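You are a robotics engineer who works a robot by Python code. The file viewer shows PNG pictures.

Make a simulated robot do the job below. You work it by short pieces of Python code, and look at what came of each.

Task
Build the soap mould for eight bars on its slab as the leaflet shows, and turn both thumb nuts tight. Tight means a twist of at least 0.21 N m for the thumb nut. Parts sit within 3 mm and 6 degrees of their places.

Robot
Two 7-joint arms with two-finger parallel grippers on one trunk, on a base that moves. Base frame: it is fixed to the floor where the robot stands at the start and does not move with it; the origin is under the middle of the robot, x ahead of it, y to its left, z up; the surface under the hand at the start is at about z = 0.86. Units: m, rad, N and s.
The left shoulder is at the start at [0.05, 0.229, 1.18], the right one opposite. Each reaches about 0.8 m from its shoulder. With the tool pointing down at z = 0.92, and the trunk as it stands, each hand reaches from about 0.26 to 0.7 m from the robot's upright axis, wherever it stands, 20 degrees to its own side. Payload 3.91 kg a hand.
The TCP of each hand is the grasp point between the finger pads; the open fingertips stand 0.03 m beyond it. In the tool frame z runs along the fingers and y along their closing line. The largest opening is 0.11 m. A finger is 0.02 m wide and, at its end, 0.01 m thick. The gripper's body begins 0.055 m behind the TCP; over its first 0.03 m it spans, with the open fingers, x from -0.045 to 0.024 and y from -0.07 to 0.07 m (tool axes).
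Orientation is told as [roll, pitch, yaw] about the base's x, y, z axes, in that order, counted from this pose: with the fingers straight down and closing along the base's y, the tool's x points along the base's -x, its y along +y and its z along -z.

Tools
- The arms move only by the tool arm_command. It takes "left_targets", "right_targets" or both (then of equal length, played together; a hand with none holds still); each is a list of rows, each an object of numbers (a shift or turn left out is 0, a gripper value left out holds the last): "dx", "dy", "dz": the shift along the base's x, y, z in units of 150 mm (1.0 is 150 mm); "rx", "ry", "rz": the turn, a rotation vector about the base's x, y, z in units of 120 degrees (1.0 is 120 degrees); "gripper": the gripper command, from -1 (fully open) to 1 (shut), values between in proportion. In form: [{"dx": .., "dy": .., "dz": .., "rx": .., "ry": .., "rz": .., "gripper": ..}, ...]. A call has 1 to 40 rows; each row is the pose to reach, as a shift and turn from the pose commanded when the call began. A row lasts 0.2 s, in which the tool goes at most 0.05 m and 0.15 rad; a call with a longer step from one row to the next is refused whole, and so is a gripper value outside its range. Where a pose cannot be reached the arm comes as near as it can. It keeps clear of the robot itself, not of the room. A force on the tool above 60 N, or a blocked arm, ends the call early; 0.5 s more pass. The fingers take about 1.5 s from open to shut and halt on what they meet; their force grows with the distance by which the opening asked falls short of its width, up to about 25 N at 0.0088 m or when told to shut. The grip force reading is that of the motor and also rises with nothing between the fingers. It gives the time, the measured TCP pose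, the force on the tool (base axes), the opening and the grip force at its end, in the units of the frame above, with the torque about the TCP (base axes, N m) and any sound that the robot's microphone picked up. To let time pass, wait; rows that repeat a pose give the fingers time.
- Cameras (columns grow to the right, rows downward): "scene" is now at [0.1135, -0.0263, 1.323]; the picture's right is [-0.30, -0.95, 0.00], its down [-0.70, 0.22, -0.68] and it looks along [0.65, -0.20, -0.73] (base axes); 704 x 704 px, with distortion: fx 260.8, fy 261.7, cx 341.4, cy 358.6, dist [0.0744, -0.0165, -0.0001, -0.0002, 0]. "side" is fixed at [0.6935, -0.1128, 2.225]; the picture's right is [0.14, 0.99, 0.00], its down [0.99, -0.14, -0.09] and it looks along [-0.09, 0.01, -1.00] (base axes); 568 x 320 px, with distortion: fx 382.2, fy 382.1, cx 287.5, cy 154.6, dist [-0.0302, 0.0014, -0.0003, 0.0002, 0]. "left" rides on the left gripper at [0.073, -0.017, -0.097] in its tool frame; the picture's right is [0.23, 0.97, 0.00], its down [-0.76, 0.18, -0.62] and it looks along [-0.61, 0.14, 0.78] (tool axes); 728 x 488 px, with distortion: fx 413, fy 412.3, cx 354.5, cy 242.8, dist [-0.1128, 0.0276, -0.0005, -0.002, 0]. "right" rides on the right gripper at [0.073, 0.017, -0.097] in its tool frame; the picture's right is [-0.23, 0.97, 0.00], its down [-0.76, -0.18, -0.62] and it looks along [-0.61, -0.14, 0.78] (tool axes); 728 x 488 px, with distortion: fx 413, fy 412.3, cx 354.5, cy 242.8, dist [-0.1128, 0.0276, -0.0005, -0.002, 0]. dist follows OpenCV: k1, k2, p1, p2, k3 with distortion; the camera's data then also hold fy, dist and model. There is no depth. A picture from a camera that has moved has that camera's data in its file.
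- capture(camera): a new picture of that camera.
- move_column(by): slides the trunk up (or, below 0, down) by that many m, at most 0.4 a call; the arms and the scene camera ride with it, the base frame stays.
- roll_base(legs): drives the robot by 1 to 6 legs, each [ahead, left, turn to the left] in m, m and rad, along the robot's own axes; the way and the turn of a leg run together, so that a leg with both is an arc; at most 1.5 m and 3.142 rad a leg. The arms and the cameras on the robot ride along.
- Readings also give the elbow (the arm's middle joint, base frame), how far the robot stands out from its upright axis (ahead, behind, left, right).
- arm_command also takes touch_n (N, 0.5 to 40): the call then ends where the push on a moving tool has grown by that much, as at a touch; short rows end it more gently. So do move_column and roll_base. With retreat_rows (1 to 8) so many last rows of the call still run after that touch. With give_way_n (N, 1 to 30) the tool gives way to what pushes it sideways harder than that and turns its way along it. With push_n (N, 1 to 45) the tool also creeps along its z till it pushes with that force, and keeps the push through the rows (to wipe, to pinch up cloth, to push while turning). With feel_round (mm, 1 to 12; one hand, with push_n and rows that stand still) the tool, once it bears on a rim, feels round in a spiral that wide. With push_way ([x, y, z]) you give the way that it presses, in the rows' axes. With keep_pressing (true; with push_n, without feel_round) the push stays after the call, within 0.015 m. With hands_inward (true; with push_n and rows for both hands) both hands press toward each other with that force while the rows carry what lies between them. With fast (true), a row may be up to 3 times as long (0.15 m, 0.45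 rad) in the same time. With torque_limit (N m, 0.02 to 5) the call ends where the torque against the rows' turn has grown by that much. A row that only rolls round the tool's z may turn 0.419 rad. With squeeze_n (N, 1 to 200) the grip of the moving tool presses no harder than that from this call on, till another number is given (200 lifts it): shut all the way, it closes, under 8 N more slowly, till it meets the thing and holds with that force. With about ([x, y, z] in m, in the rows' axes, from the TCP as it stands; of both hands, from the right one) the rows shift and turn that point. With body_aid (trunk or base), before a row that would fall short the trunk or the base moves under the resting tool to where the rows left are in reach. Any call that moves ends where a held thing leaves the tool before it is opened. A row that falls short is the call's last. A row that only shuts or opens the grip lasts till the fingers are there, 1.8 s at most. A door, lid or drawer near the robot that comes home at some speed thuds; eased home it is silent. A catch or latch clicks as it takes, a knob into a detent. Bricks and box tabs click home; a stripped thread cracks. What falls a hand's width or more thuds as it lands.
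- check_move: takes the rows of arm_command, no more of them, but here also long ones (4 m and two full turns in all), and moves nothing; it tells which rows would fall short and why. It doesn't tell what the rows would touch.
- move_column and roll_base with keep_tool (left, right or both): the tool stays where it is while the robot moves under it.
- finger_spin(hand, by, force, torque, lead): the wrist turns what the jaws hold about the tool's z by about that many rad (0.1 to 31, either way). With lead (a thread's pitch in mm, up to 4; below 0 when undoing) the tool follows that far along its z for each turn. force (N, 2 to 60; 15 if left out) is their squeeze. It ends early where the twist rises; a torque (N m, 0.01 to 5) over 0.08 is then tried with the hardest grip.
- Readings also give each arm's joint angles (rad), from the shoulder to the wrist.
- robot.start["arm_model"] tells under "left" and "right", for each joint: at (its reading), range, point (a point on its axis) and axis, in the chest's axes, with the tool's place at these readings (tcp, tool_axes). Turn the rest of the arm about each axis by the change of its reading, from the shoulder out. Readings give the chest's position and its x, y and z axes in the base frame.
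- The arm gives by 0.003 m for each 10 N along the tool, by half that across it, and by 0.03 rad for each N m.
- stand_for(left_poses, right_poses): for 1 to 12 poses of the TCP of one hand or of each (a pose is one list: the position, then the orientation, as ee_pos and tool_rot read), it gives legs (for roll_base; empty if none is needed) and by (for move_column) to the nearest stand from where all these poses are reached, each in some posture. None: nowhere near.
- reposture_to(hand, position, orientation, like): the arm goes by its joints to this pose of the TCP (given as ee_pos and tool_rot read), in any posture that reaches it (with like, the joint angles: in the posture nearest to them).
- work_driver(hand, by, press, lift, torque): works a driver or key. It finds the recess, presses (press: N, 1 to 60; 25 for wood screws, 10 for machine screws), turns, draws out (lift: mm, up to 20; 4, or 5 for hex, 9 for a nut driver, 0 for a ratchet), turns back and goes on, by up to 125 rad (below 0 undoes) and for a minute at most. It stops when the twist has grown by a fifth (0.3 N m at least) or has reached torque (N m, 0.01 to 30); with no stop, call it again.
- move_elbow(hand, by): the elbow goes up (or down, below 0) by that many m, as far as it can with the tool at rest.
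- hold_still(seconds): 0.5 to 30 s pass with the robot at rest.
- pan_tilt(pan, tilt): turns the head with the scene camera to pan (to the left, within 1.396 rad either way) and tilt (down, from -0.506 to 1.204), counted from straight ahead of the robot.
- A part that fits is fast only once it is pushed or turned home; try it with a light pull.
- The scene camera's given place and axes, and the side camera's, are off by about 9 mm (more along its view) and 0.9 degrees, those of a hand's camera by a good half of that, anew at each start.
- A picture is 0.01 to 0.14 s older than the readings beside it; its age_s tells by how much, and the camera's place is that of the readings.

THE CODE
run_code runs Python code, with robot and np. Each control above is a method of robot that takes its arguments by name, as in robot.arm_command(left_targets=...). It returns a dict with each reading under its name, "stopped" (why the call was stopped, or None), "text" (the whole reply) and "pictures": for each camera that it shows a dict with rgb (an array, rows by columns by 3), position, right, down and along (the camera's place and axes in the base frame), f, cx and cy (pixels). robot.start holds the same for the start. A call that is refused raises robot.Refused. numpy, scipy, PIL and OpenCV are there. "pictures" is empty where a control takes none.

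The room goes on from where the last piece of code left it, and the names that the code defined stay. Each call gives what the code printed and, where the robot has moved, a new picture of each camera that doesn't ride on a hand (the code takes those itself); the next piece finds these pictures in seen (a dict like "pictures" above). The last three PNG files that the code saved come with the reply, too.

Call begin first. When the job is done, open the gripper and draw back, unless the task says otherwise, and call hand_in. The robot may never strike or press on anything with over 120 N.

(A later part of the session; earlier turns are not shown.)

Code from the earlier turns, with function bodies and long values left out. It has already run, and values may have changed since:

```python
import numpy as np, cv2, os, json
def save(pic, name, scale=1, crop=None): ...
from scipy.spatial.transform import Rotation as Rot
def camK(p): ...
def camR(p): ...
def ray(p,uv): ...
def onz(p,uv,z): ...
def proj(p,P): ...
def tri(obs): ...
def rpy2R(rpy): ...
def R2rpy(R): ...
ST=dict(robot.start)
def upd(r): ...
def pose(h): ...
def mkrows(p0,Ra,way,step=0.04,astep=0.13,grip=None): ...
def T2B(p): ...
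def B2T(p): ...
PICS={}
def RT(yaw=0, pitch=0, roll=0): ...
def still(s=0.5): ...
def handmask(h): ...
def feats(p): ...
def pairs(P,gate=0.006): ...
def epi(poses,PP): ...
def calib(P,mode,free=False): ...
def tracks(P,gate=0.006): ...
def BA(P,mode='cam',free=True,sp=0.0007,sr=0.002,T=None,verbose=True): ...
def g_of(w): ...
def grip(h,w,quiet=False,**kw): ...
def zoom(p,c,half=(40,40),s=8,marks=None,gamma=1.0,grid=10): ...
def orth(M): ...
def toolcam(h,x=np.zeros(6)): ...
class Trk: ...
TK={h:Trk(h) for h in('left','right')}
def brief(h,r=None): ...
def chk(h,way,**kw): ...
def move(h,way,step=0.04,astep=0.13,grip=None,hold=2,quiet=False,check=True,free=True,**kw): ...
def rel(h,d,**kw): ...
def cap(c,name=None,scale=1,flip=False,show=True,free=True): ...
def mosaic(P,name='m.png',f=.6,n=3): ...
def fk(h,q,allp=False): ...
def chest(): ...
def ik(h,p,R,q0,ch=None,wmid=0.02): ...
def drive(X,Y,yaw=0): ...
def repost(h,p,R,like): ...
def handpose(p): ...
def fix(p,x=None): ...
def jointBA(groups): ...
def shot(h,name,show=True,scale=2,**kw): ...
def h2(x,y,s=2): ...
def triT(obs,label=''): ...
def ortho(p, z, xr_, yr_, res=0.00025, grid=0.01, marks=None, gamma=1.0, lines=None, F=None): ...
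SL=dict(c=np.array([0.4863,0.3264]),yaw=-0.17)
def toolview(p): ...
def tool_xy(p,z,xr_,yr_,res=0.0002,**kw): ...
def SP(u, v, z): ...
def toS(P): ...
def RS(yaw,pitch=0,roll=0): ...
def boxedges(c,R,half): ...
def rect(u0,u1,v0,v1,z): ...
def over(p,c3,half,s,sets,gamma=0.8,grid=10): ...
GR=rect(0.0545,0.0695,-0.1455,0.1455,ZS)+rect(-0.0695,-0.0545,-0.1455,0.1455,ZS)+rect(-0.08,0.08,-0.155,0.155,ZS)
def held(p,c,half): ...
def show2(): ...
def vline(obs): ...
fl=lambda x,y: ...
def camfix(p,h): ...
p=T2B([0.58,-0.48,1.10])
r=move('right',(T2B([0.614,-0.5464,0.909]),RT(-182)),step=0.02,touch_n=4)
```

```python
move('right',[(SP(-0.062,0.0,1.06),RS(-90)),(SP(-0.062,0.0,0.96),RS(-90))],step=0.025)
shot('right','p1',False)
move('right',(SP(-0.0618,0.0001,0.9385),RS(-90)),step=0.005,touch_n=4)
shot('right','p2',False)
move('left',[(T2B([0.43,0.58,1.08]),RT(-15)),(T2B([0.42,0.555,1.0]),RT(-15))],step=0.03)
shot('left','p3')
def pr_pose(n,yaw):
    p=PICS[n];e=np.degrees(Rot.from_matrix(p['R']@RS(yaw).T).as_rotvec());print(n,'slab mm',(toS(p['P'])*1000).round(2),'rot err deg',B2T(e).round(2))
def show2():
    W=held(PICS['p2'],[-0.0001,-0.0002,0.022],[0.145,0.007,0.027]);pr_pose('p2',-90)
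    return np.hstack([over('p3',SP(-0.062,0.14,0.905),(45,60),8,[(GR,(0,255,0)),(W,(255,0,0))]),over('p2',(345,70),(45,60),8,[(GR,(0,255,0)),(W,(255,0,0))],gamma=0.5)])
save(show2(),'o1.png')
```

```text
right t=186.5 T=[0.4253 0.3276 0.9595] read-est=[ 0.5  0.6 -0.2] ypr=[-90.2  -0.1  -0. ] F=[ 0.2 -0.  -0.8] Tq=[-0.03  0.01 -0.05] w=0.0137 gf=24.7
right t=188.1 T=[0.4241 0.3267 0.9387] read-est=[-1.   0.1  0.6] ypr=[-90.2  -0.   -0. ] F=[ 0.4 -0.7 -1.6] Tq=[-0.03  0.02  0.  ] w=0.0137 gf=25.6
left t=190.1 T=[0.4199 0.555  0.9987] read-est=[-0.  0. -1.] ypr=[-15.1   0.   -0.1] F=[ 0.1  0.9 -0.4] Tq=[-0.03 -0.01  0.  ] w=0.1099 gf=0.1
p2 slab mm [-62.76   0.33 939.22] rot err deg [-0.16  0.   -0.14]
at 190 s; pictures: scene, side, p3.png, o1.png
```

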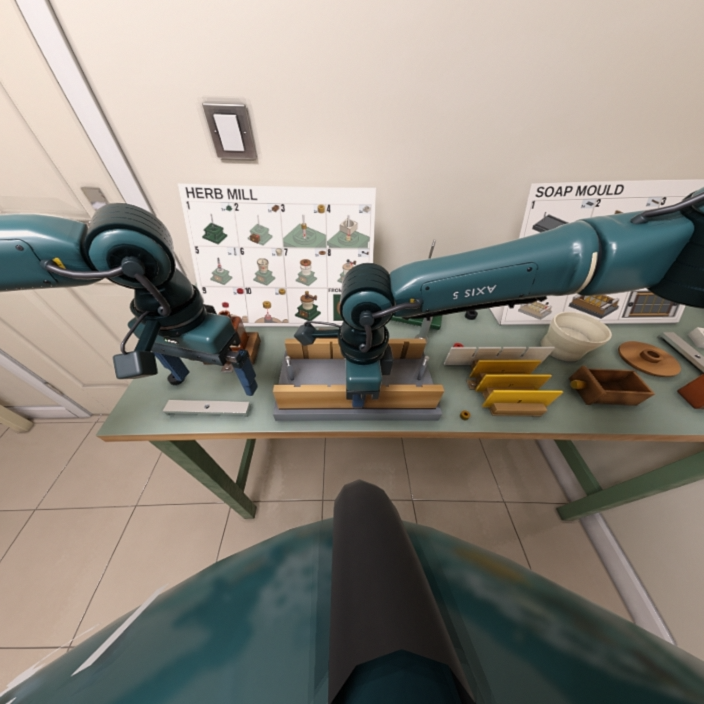

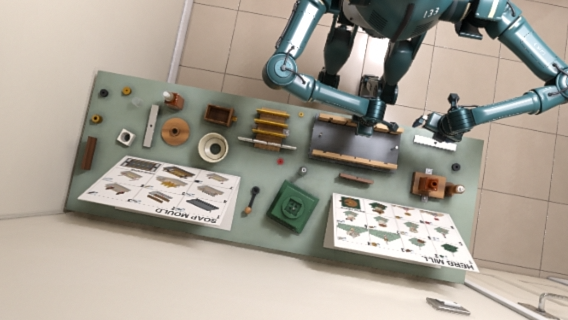

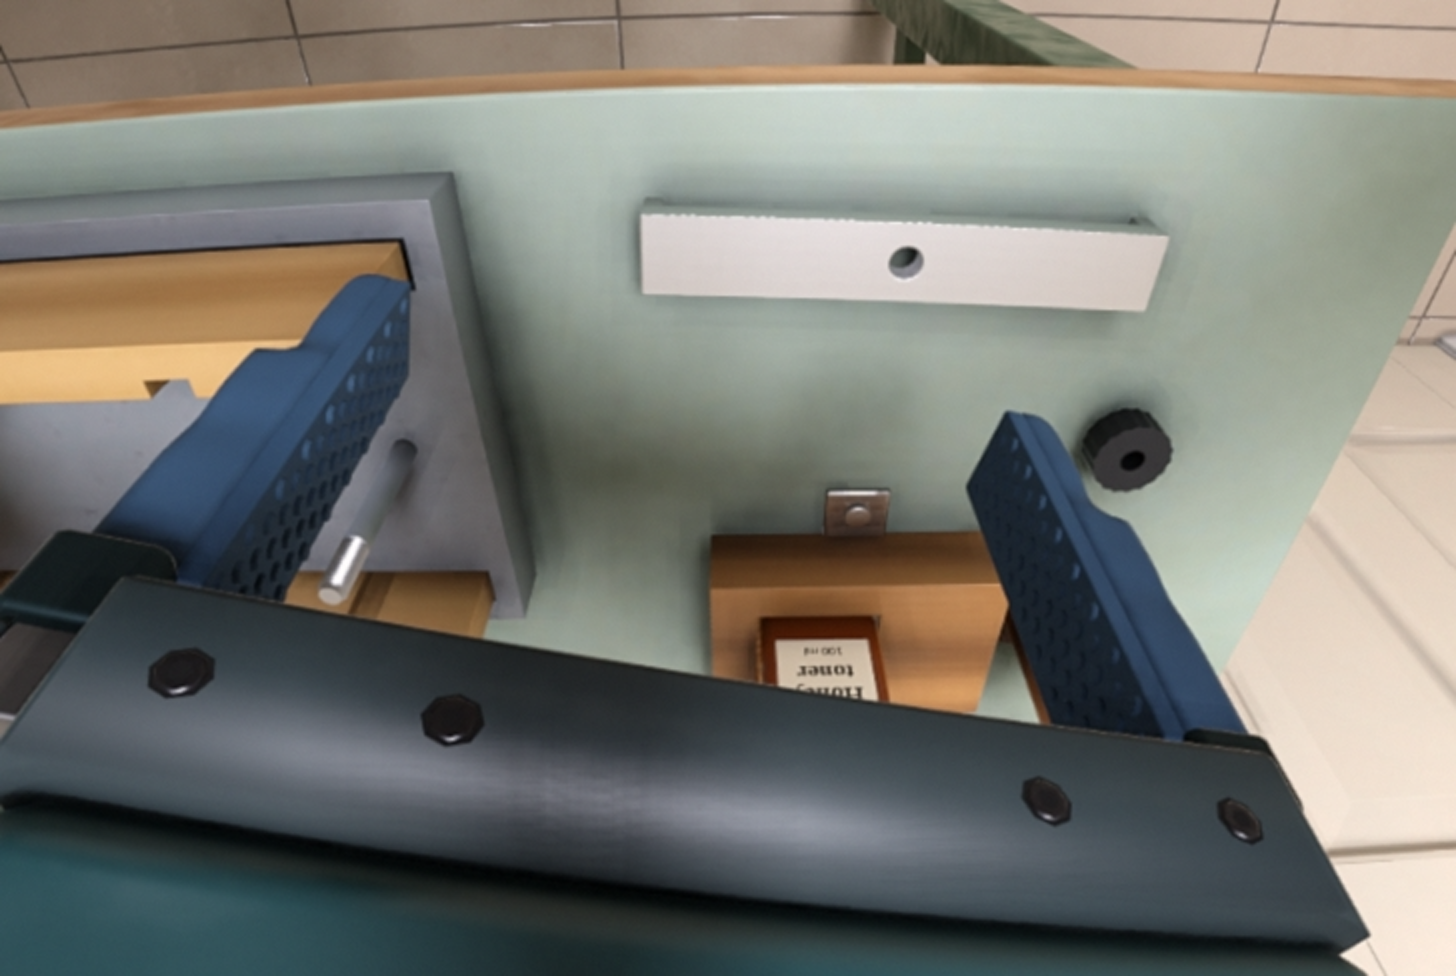

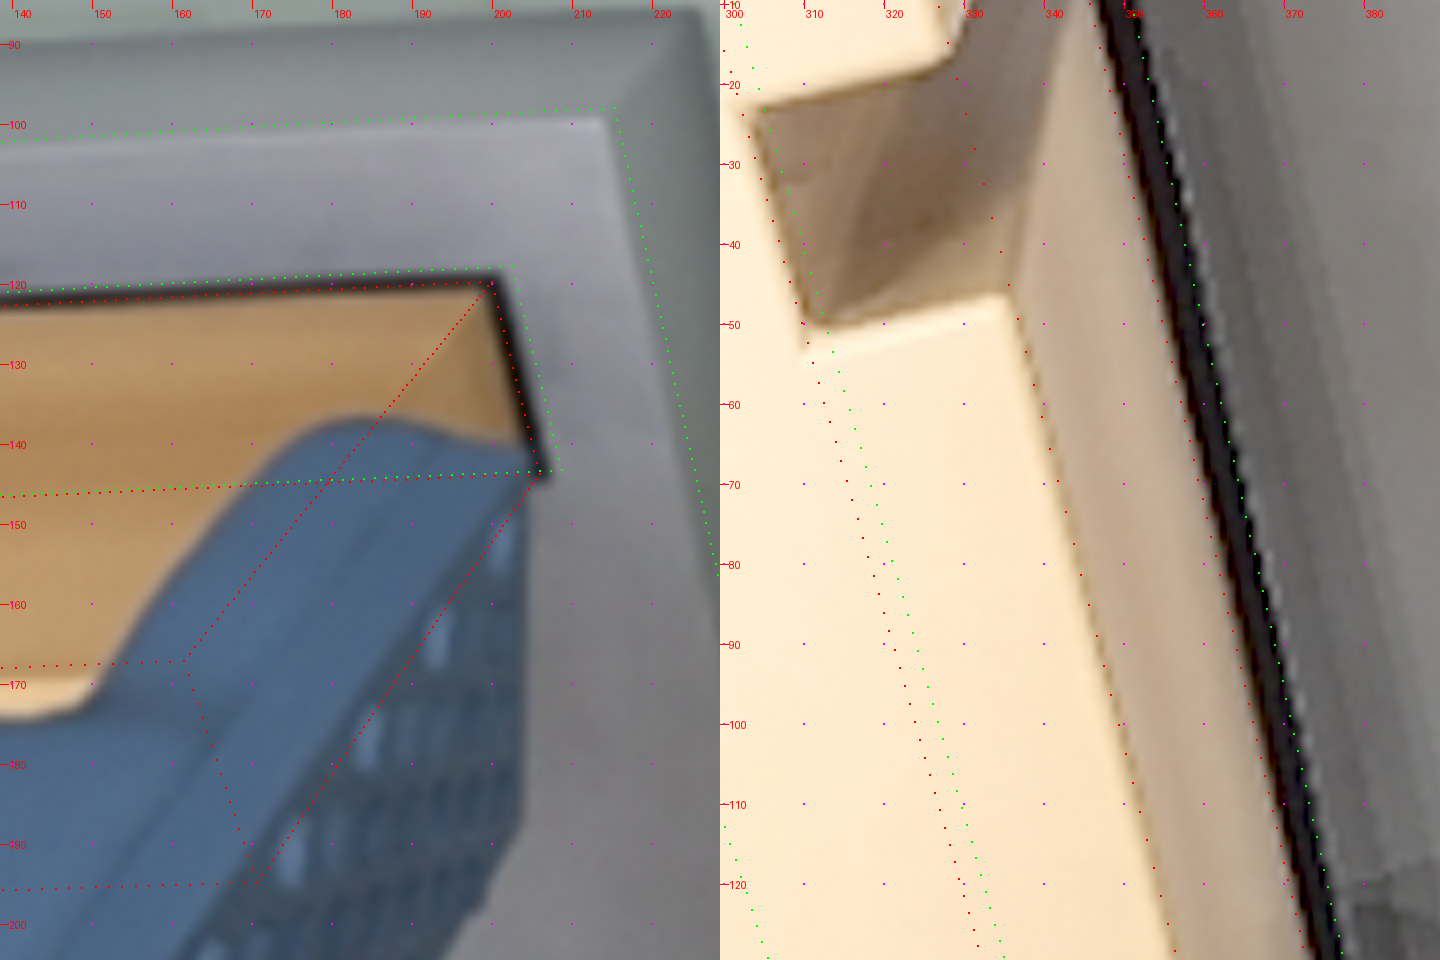

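```python
def nudge(h,d,rot=(0,0,0),**kw):
    t=TK[h];kw.setdefault('step',0.002)
    return move(h,(t.p+T2B(np.array(d)/1000),Rot.from_rotvec(T2B(np.radians(rot))).as_matrix()@t.R),**kw)
nudge('right',[0.7,-0.35,-1.5],(0.12,0,0.12),touch_n=3)
shot('right','p2',False);shot('left','p3',False);save(show2(),'o1.png')
r=nudge('right',[0,0,-12],step=0.001,touch_n=4)
shot('right','p2',False);shot('left','p3',False);save(show2(),'o2.png')
```

```text
right t=190.9 T=[0.4247 0.3265 0.9376] read-est=[ 0.4 -0.   1. ] ypr=[-90.    0.1  -0. ] F=[ 0.2  0.4 -2.8] Tq=[ 0.01  0.01 -0.01] w=0.0137 gf=24.8
p2 slab mm [-61.41   0.04 938.14] rot err deg [ 0.34 -0.03  0.38]
right t=192.8 T=[0.4236 0.325  0.9333] read-est=[0. 0. 0.] ypr=[-89.8   0.5   0. ] F=[ 0.1  0.1 -1.5] Tq=[-0.   -0.02 -0.08] w=0.0137 gf=24.9 STOPPED: stopped in row 7 (right hand): the force on the tool changed by as much as was asked; the commanded pose now lies on the row's line, as far along as the tool got
p2 slab mm [-61.93  -0.94 933.13] rot err deg [0.41 0.06 0.25]
at 193 s; pictures: scene, side, o1.png, o2.png
```

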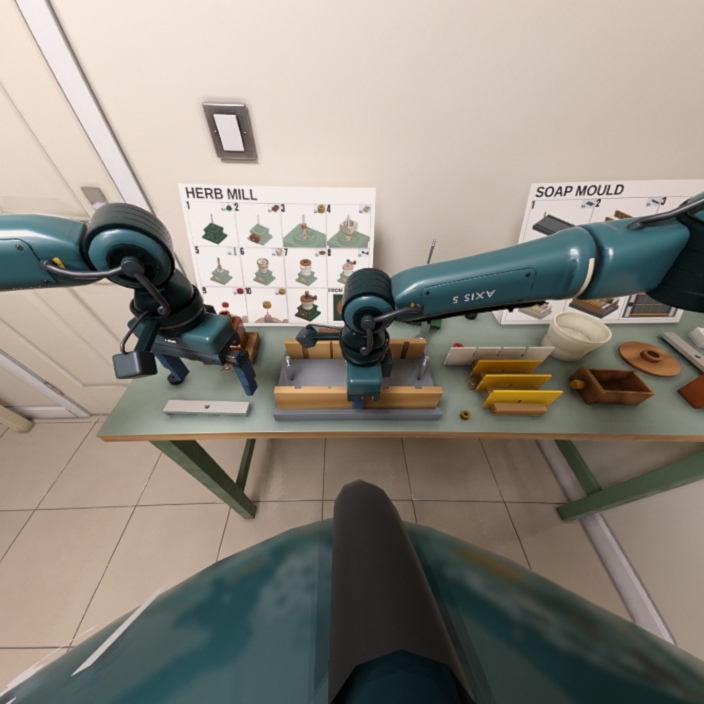

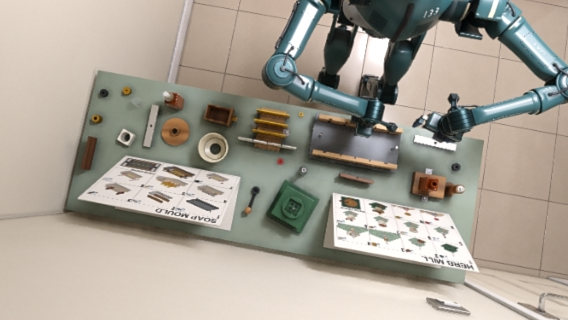

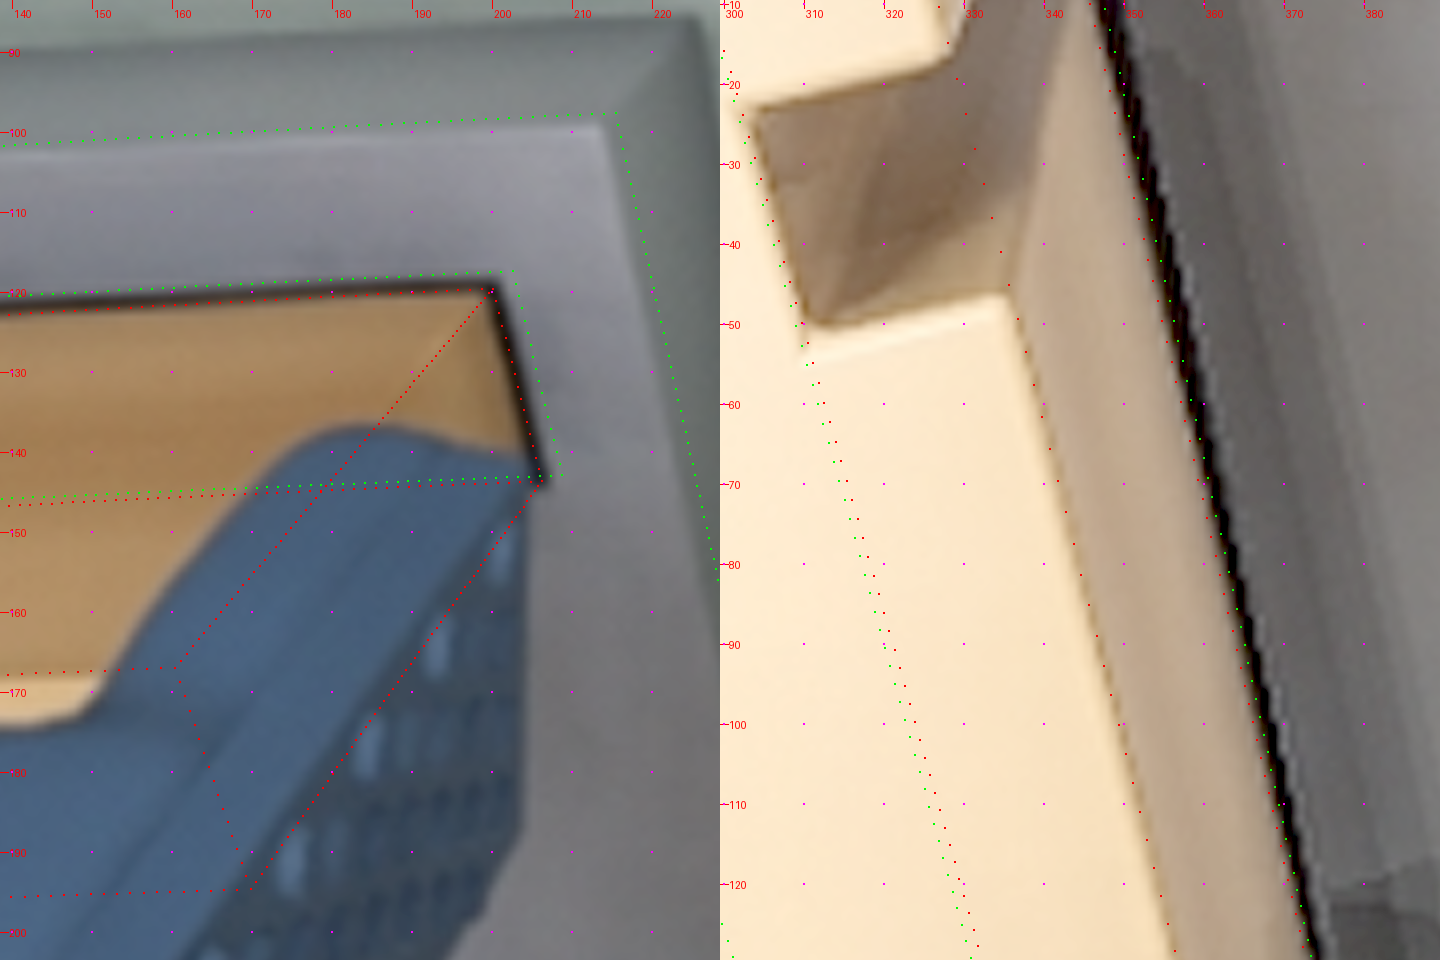

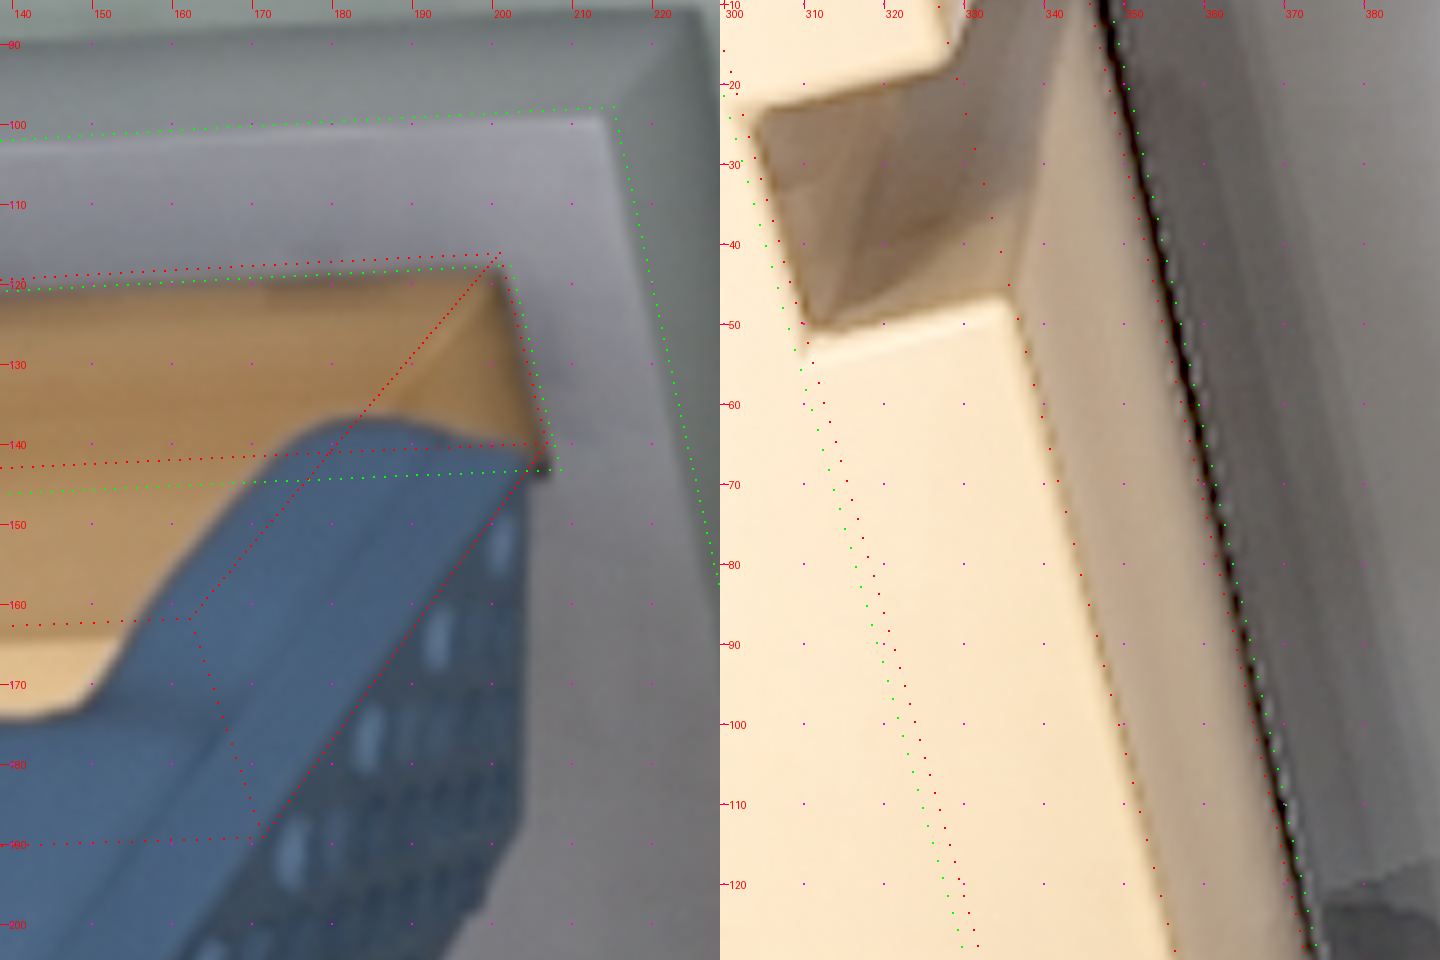

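```python
r=nudge('right',[0,0.4,0],(-0.1,0,-0.12),free=False)
r=nudge('right',[0,0,-8],step=0.001,touch_n=7,free=False)
shot('right','p2',False,free=False);shot('left','p3',False);save(show2(),'o2.png')
```

```text
right t=193.4 T=[0.4244 0.326  0.9331] read-est=[-1.2 -1.1  0.5] ypr=[-90.    0.3  -0.1] F=[ 0.6  0.4 -1.6] Tq=[-0.04 -0.08 -0.22] w=0.0137 gf=25.1
right t=195.2 T=[0.4227 0.3243 0.9324] read-est=[0. 0. 0.] ypr=[-90.2   0.5   0.2] F=[ 0.1 -3.4  0.7] Tq=[ 0.01 -0.04 -0.03] w=0.0137 gf=24.7 STOPPED: stopped in row 6 (right hand): the force on the tool changed by as much as was asked; the commanded pose now lies on the row's line, as far along as the tool got
p2 slab mm [-63.4   -1.8  932.21] rot err deg [ 0.46 -0.17 -0.04]
at 195 s; pictures: scene, side, o2.png
```

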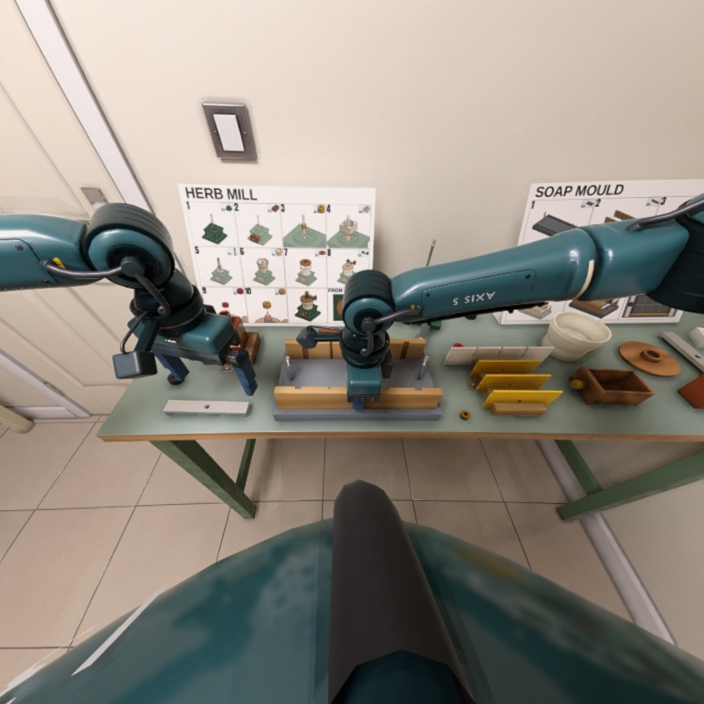

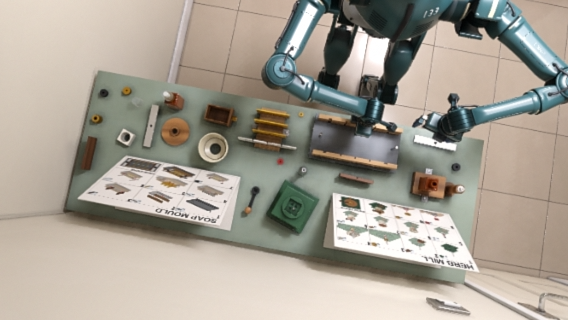

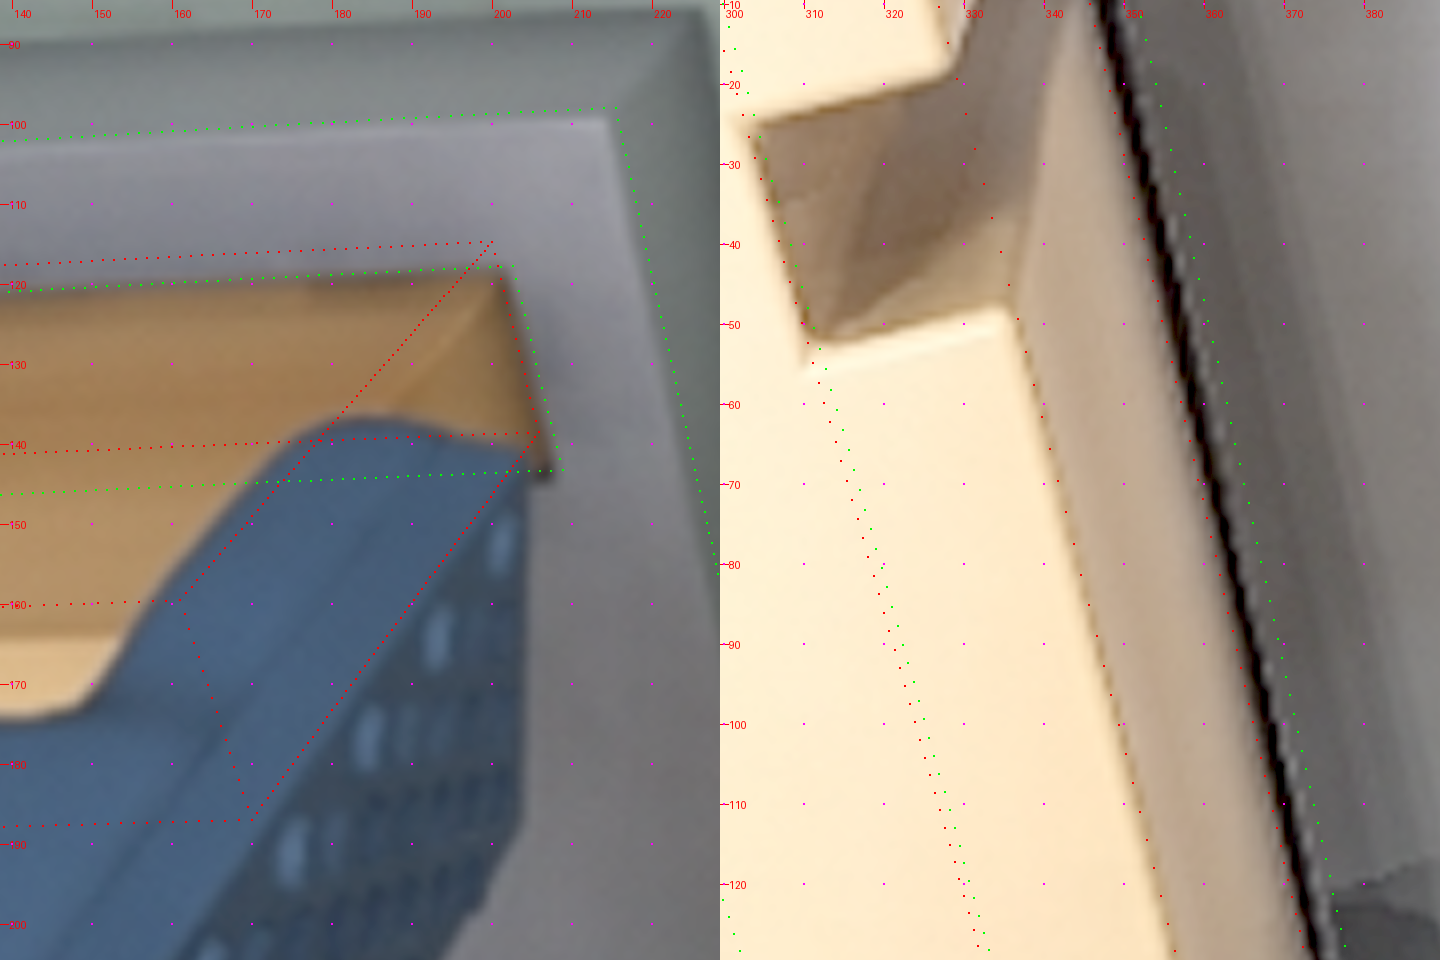

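```python
grip('right',0.032);still(0.7);brief('right')
shot('right','p2',False,free=False);shot('left','p3',False)
WN=boxedges(SP(-0.062,0,0.8797+0.027),RS(90),np.array([0.145,0.007,0.027]))
save(np.hstack([over('p3',SP(-0.062,0.14,0.905),(45,60),8,[(GR,(0,255,0)),(WN,(255,0,0))]),over('p2',(345,70),(45,60),8,[(GR,(0,255,0)),(WN,(255,0,0))],gamma=0.5)]),'o1.png')
TK['right'].reset()
rel('right',[0,0,0.05],step=0.015)
move('right',(SP(-0.045,-0.09,0.99),RS(-90)));shot('right','p4')
```

```text
right t=196.4 T=[0.4227 0.3243 0.9324] read-est=[0. 0. 0.] ypr=[-90.2   0.5   0.2] F=[-0.8 -0.4  0.4] Tq=[-0.01 -0.    0.03] w=0.0319 gf=0.1
right t=197.1 T=[0.4227 0.3243 0.9324] read-est=[ 0.  -0.1  0. ] ypr=[-90.2   0.5   0.2] F=[-0.3 -0.5 -0.4] Tq=[ 0.02 -0.03 -0.02] w=0.0319 gf=0.0
right t=198.4 T=[0.4235 0.3251 0.9819] read-est=[ 0.7  0.9 -0.4] ypr=[-90.2   0.2   0.2] F=[0.2 0.1 1. ] Tq=[-0.03 -0.01 -0.02] w=0.0319 gf=0.0
right t=199.6 T=[0.4407 0.2372 0.9899] read-est=[-0.5  1.2 -0.2] ypr=[-90.2   0.    0.1] F=[-0.5  0.8 -0.5] Tq=[-0.05 -0.01  0.01] w=0.0319 gf=0.0
at 200 s; pictures: scene, side, o1.png, p4.png
```

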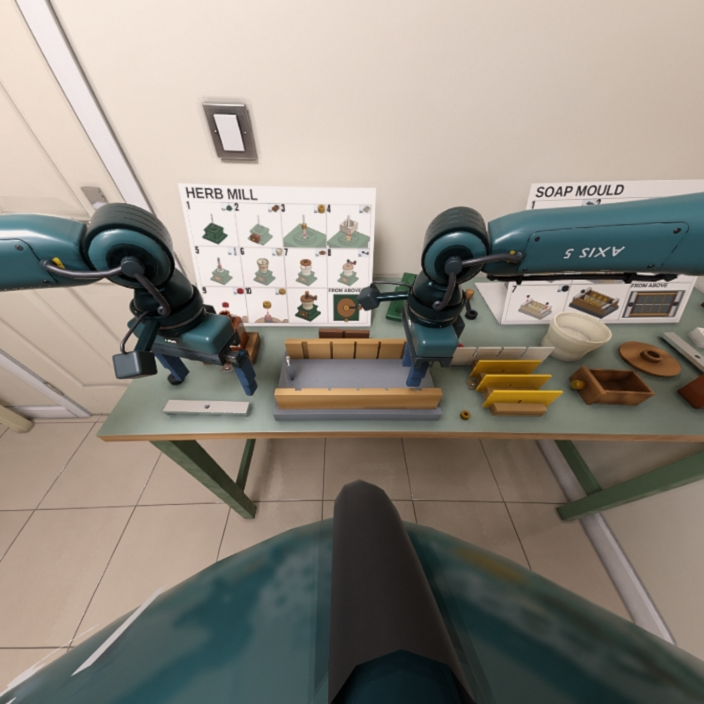

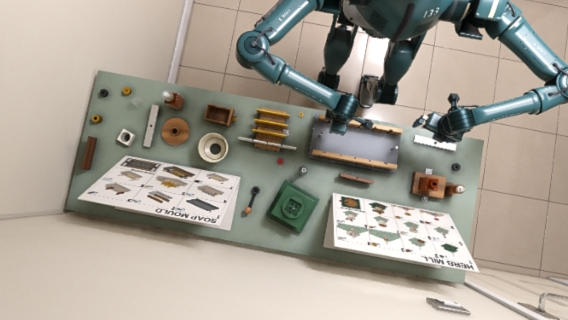

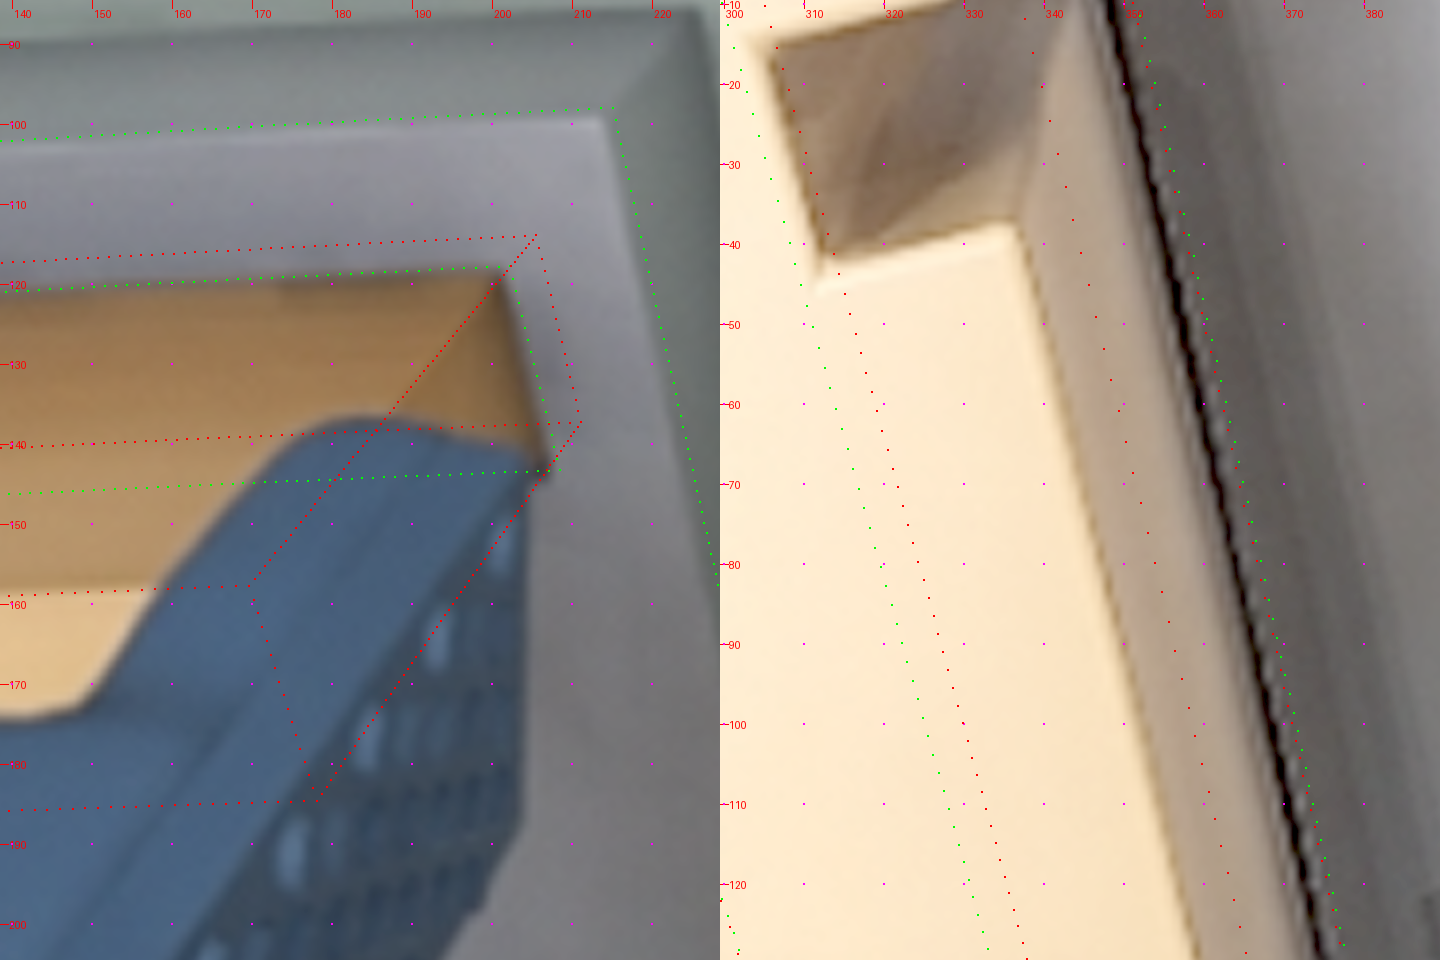

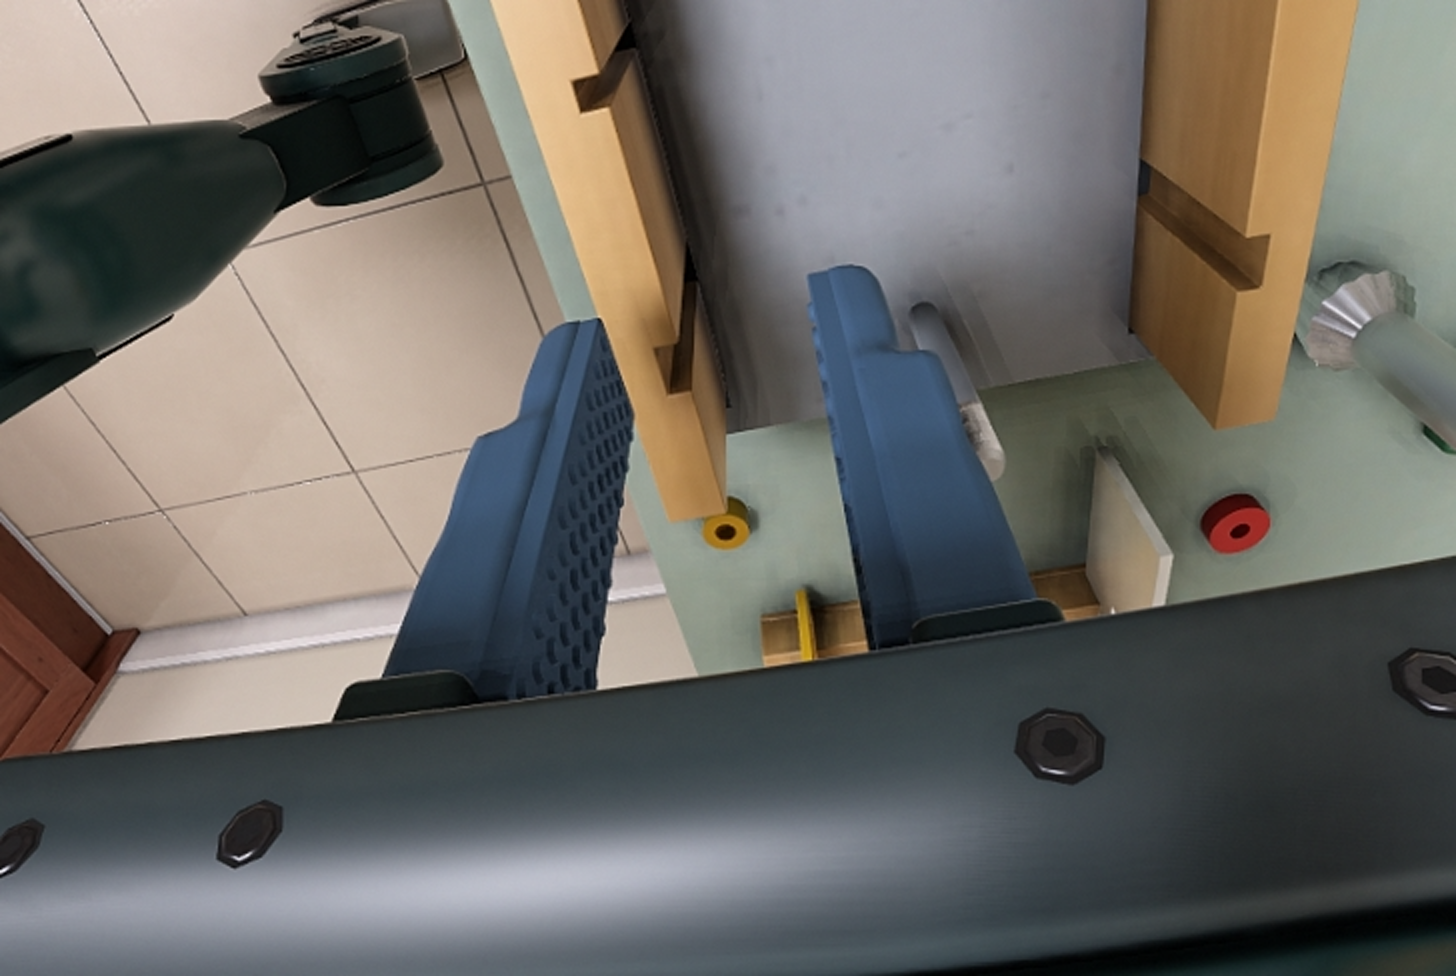

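```python
move('left',[(T2B([0.42,0.58,1.08]),RT(-15)),(T2B([0.42,0.68,1.12]),RT(0))])
move('right',(SP(-0.01,-0.10,1.02),RS(-80)),grip=-1);shot('right','m1',False)
move('right',(SP(-0.01,0.10,1.02),RS(-80)));shot('right','m2',False)
move('right',(T2B([0.60,0.34,1.0]),RT(-80)));shot('right','e1',False)
move('right',(T2B([0.60,0.34,1.02]),RT(5)),astep=0.14);shot('right','e2',False)
ZW=0.9335
def orthoS(p,z,ur,vr,res=0.0002,**kw):
    a=np.radians(SL['yaw']);U=T2B([np.cos(a),np.sin(a),0]);V=T2B([-np.sin(a),np.cos(a),0]);O=SP(0,0,z)
    return ortho(p,z,ur,vr,res,F=lambda X,Y:O+X[...,None]*U+Y[...,None]*V,**kw)
save(np.hstack([orthoS('m2',ZW,(-0.08,0.08),(0.02,0.16)),orthoS('m1',ZW,(-0.08,0.08),(-0.16,-0.02))]),'o1.png')
save(np.vstack([ortho(n,0.906,(0.58,0.64),(0.25,0.43),0.00015) for n in('e1','e2')]),'o2.png')
mosaic([PICS[n] for n in('m1','m2','e1','e2')],f=1,n=2)
```

```text
left t=201.2 T=[0.4194 0.679  1.12  ] read-est=[-0.8 -1.3  0. ] ypr=[-0.  -0.  -0.2] F=[-0.2 -0.7 -1. ] Tq=[ 0.01  0.03 -0.03] w=0.1099 gf=0.1
right t=202.4 T=[0.476  0.2262 1.0202] read-est=[-0.1 -0.7  0.5] ypr=[-80.1   0.1  -0.2] F=[0.5 0.1 0.7] Tq=[-0.01  0.03  0.02] w=0.11 gf=0.0
right t=204.2 T=[0.4766 0.4262 1.0187] read-est=[-0.  -0.5 -2.3] ypr=[-80.1  -0.1   0.1] F=[-0.7  0.8 -0.2] Tq=[ 0.01 -0.03 -0.01] w=0.11 gf=0.1
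right t=205.6 T=[0.6001 0.3396 1.0006] read-est=[ 0.2 -0.9  1.1] ypr=[-80.   -0.    0.1] F=[-0.5 -0.7 -0.5] Tq=[-0.01 -0.03  0.  ] w=0.11 gf=0.0
right t=208.2 T=[0.5994 0.34   1.0202] read-est=[-1.1 -0.1  0.5] ypr=[ 5.  -0.1 -0.2] F=[ 0.1 -0.1 -0.8] Tq=[-0.05 -0.01  0.03] w=0.11 gf=0.1
at 208 s; pictures: scene, side, o1.png, o2.png, m.png
```

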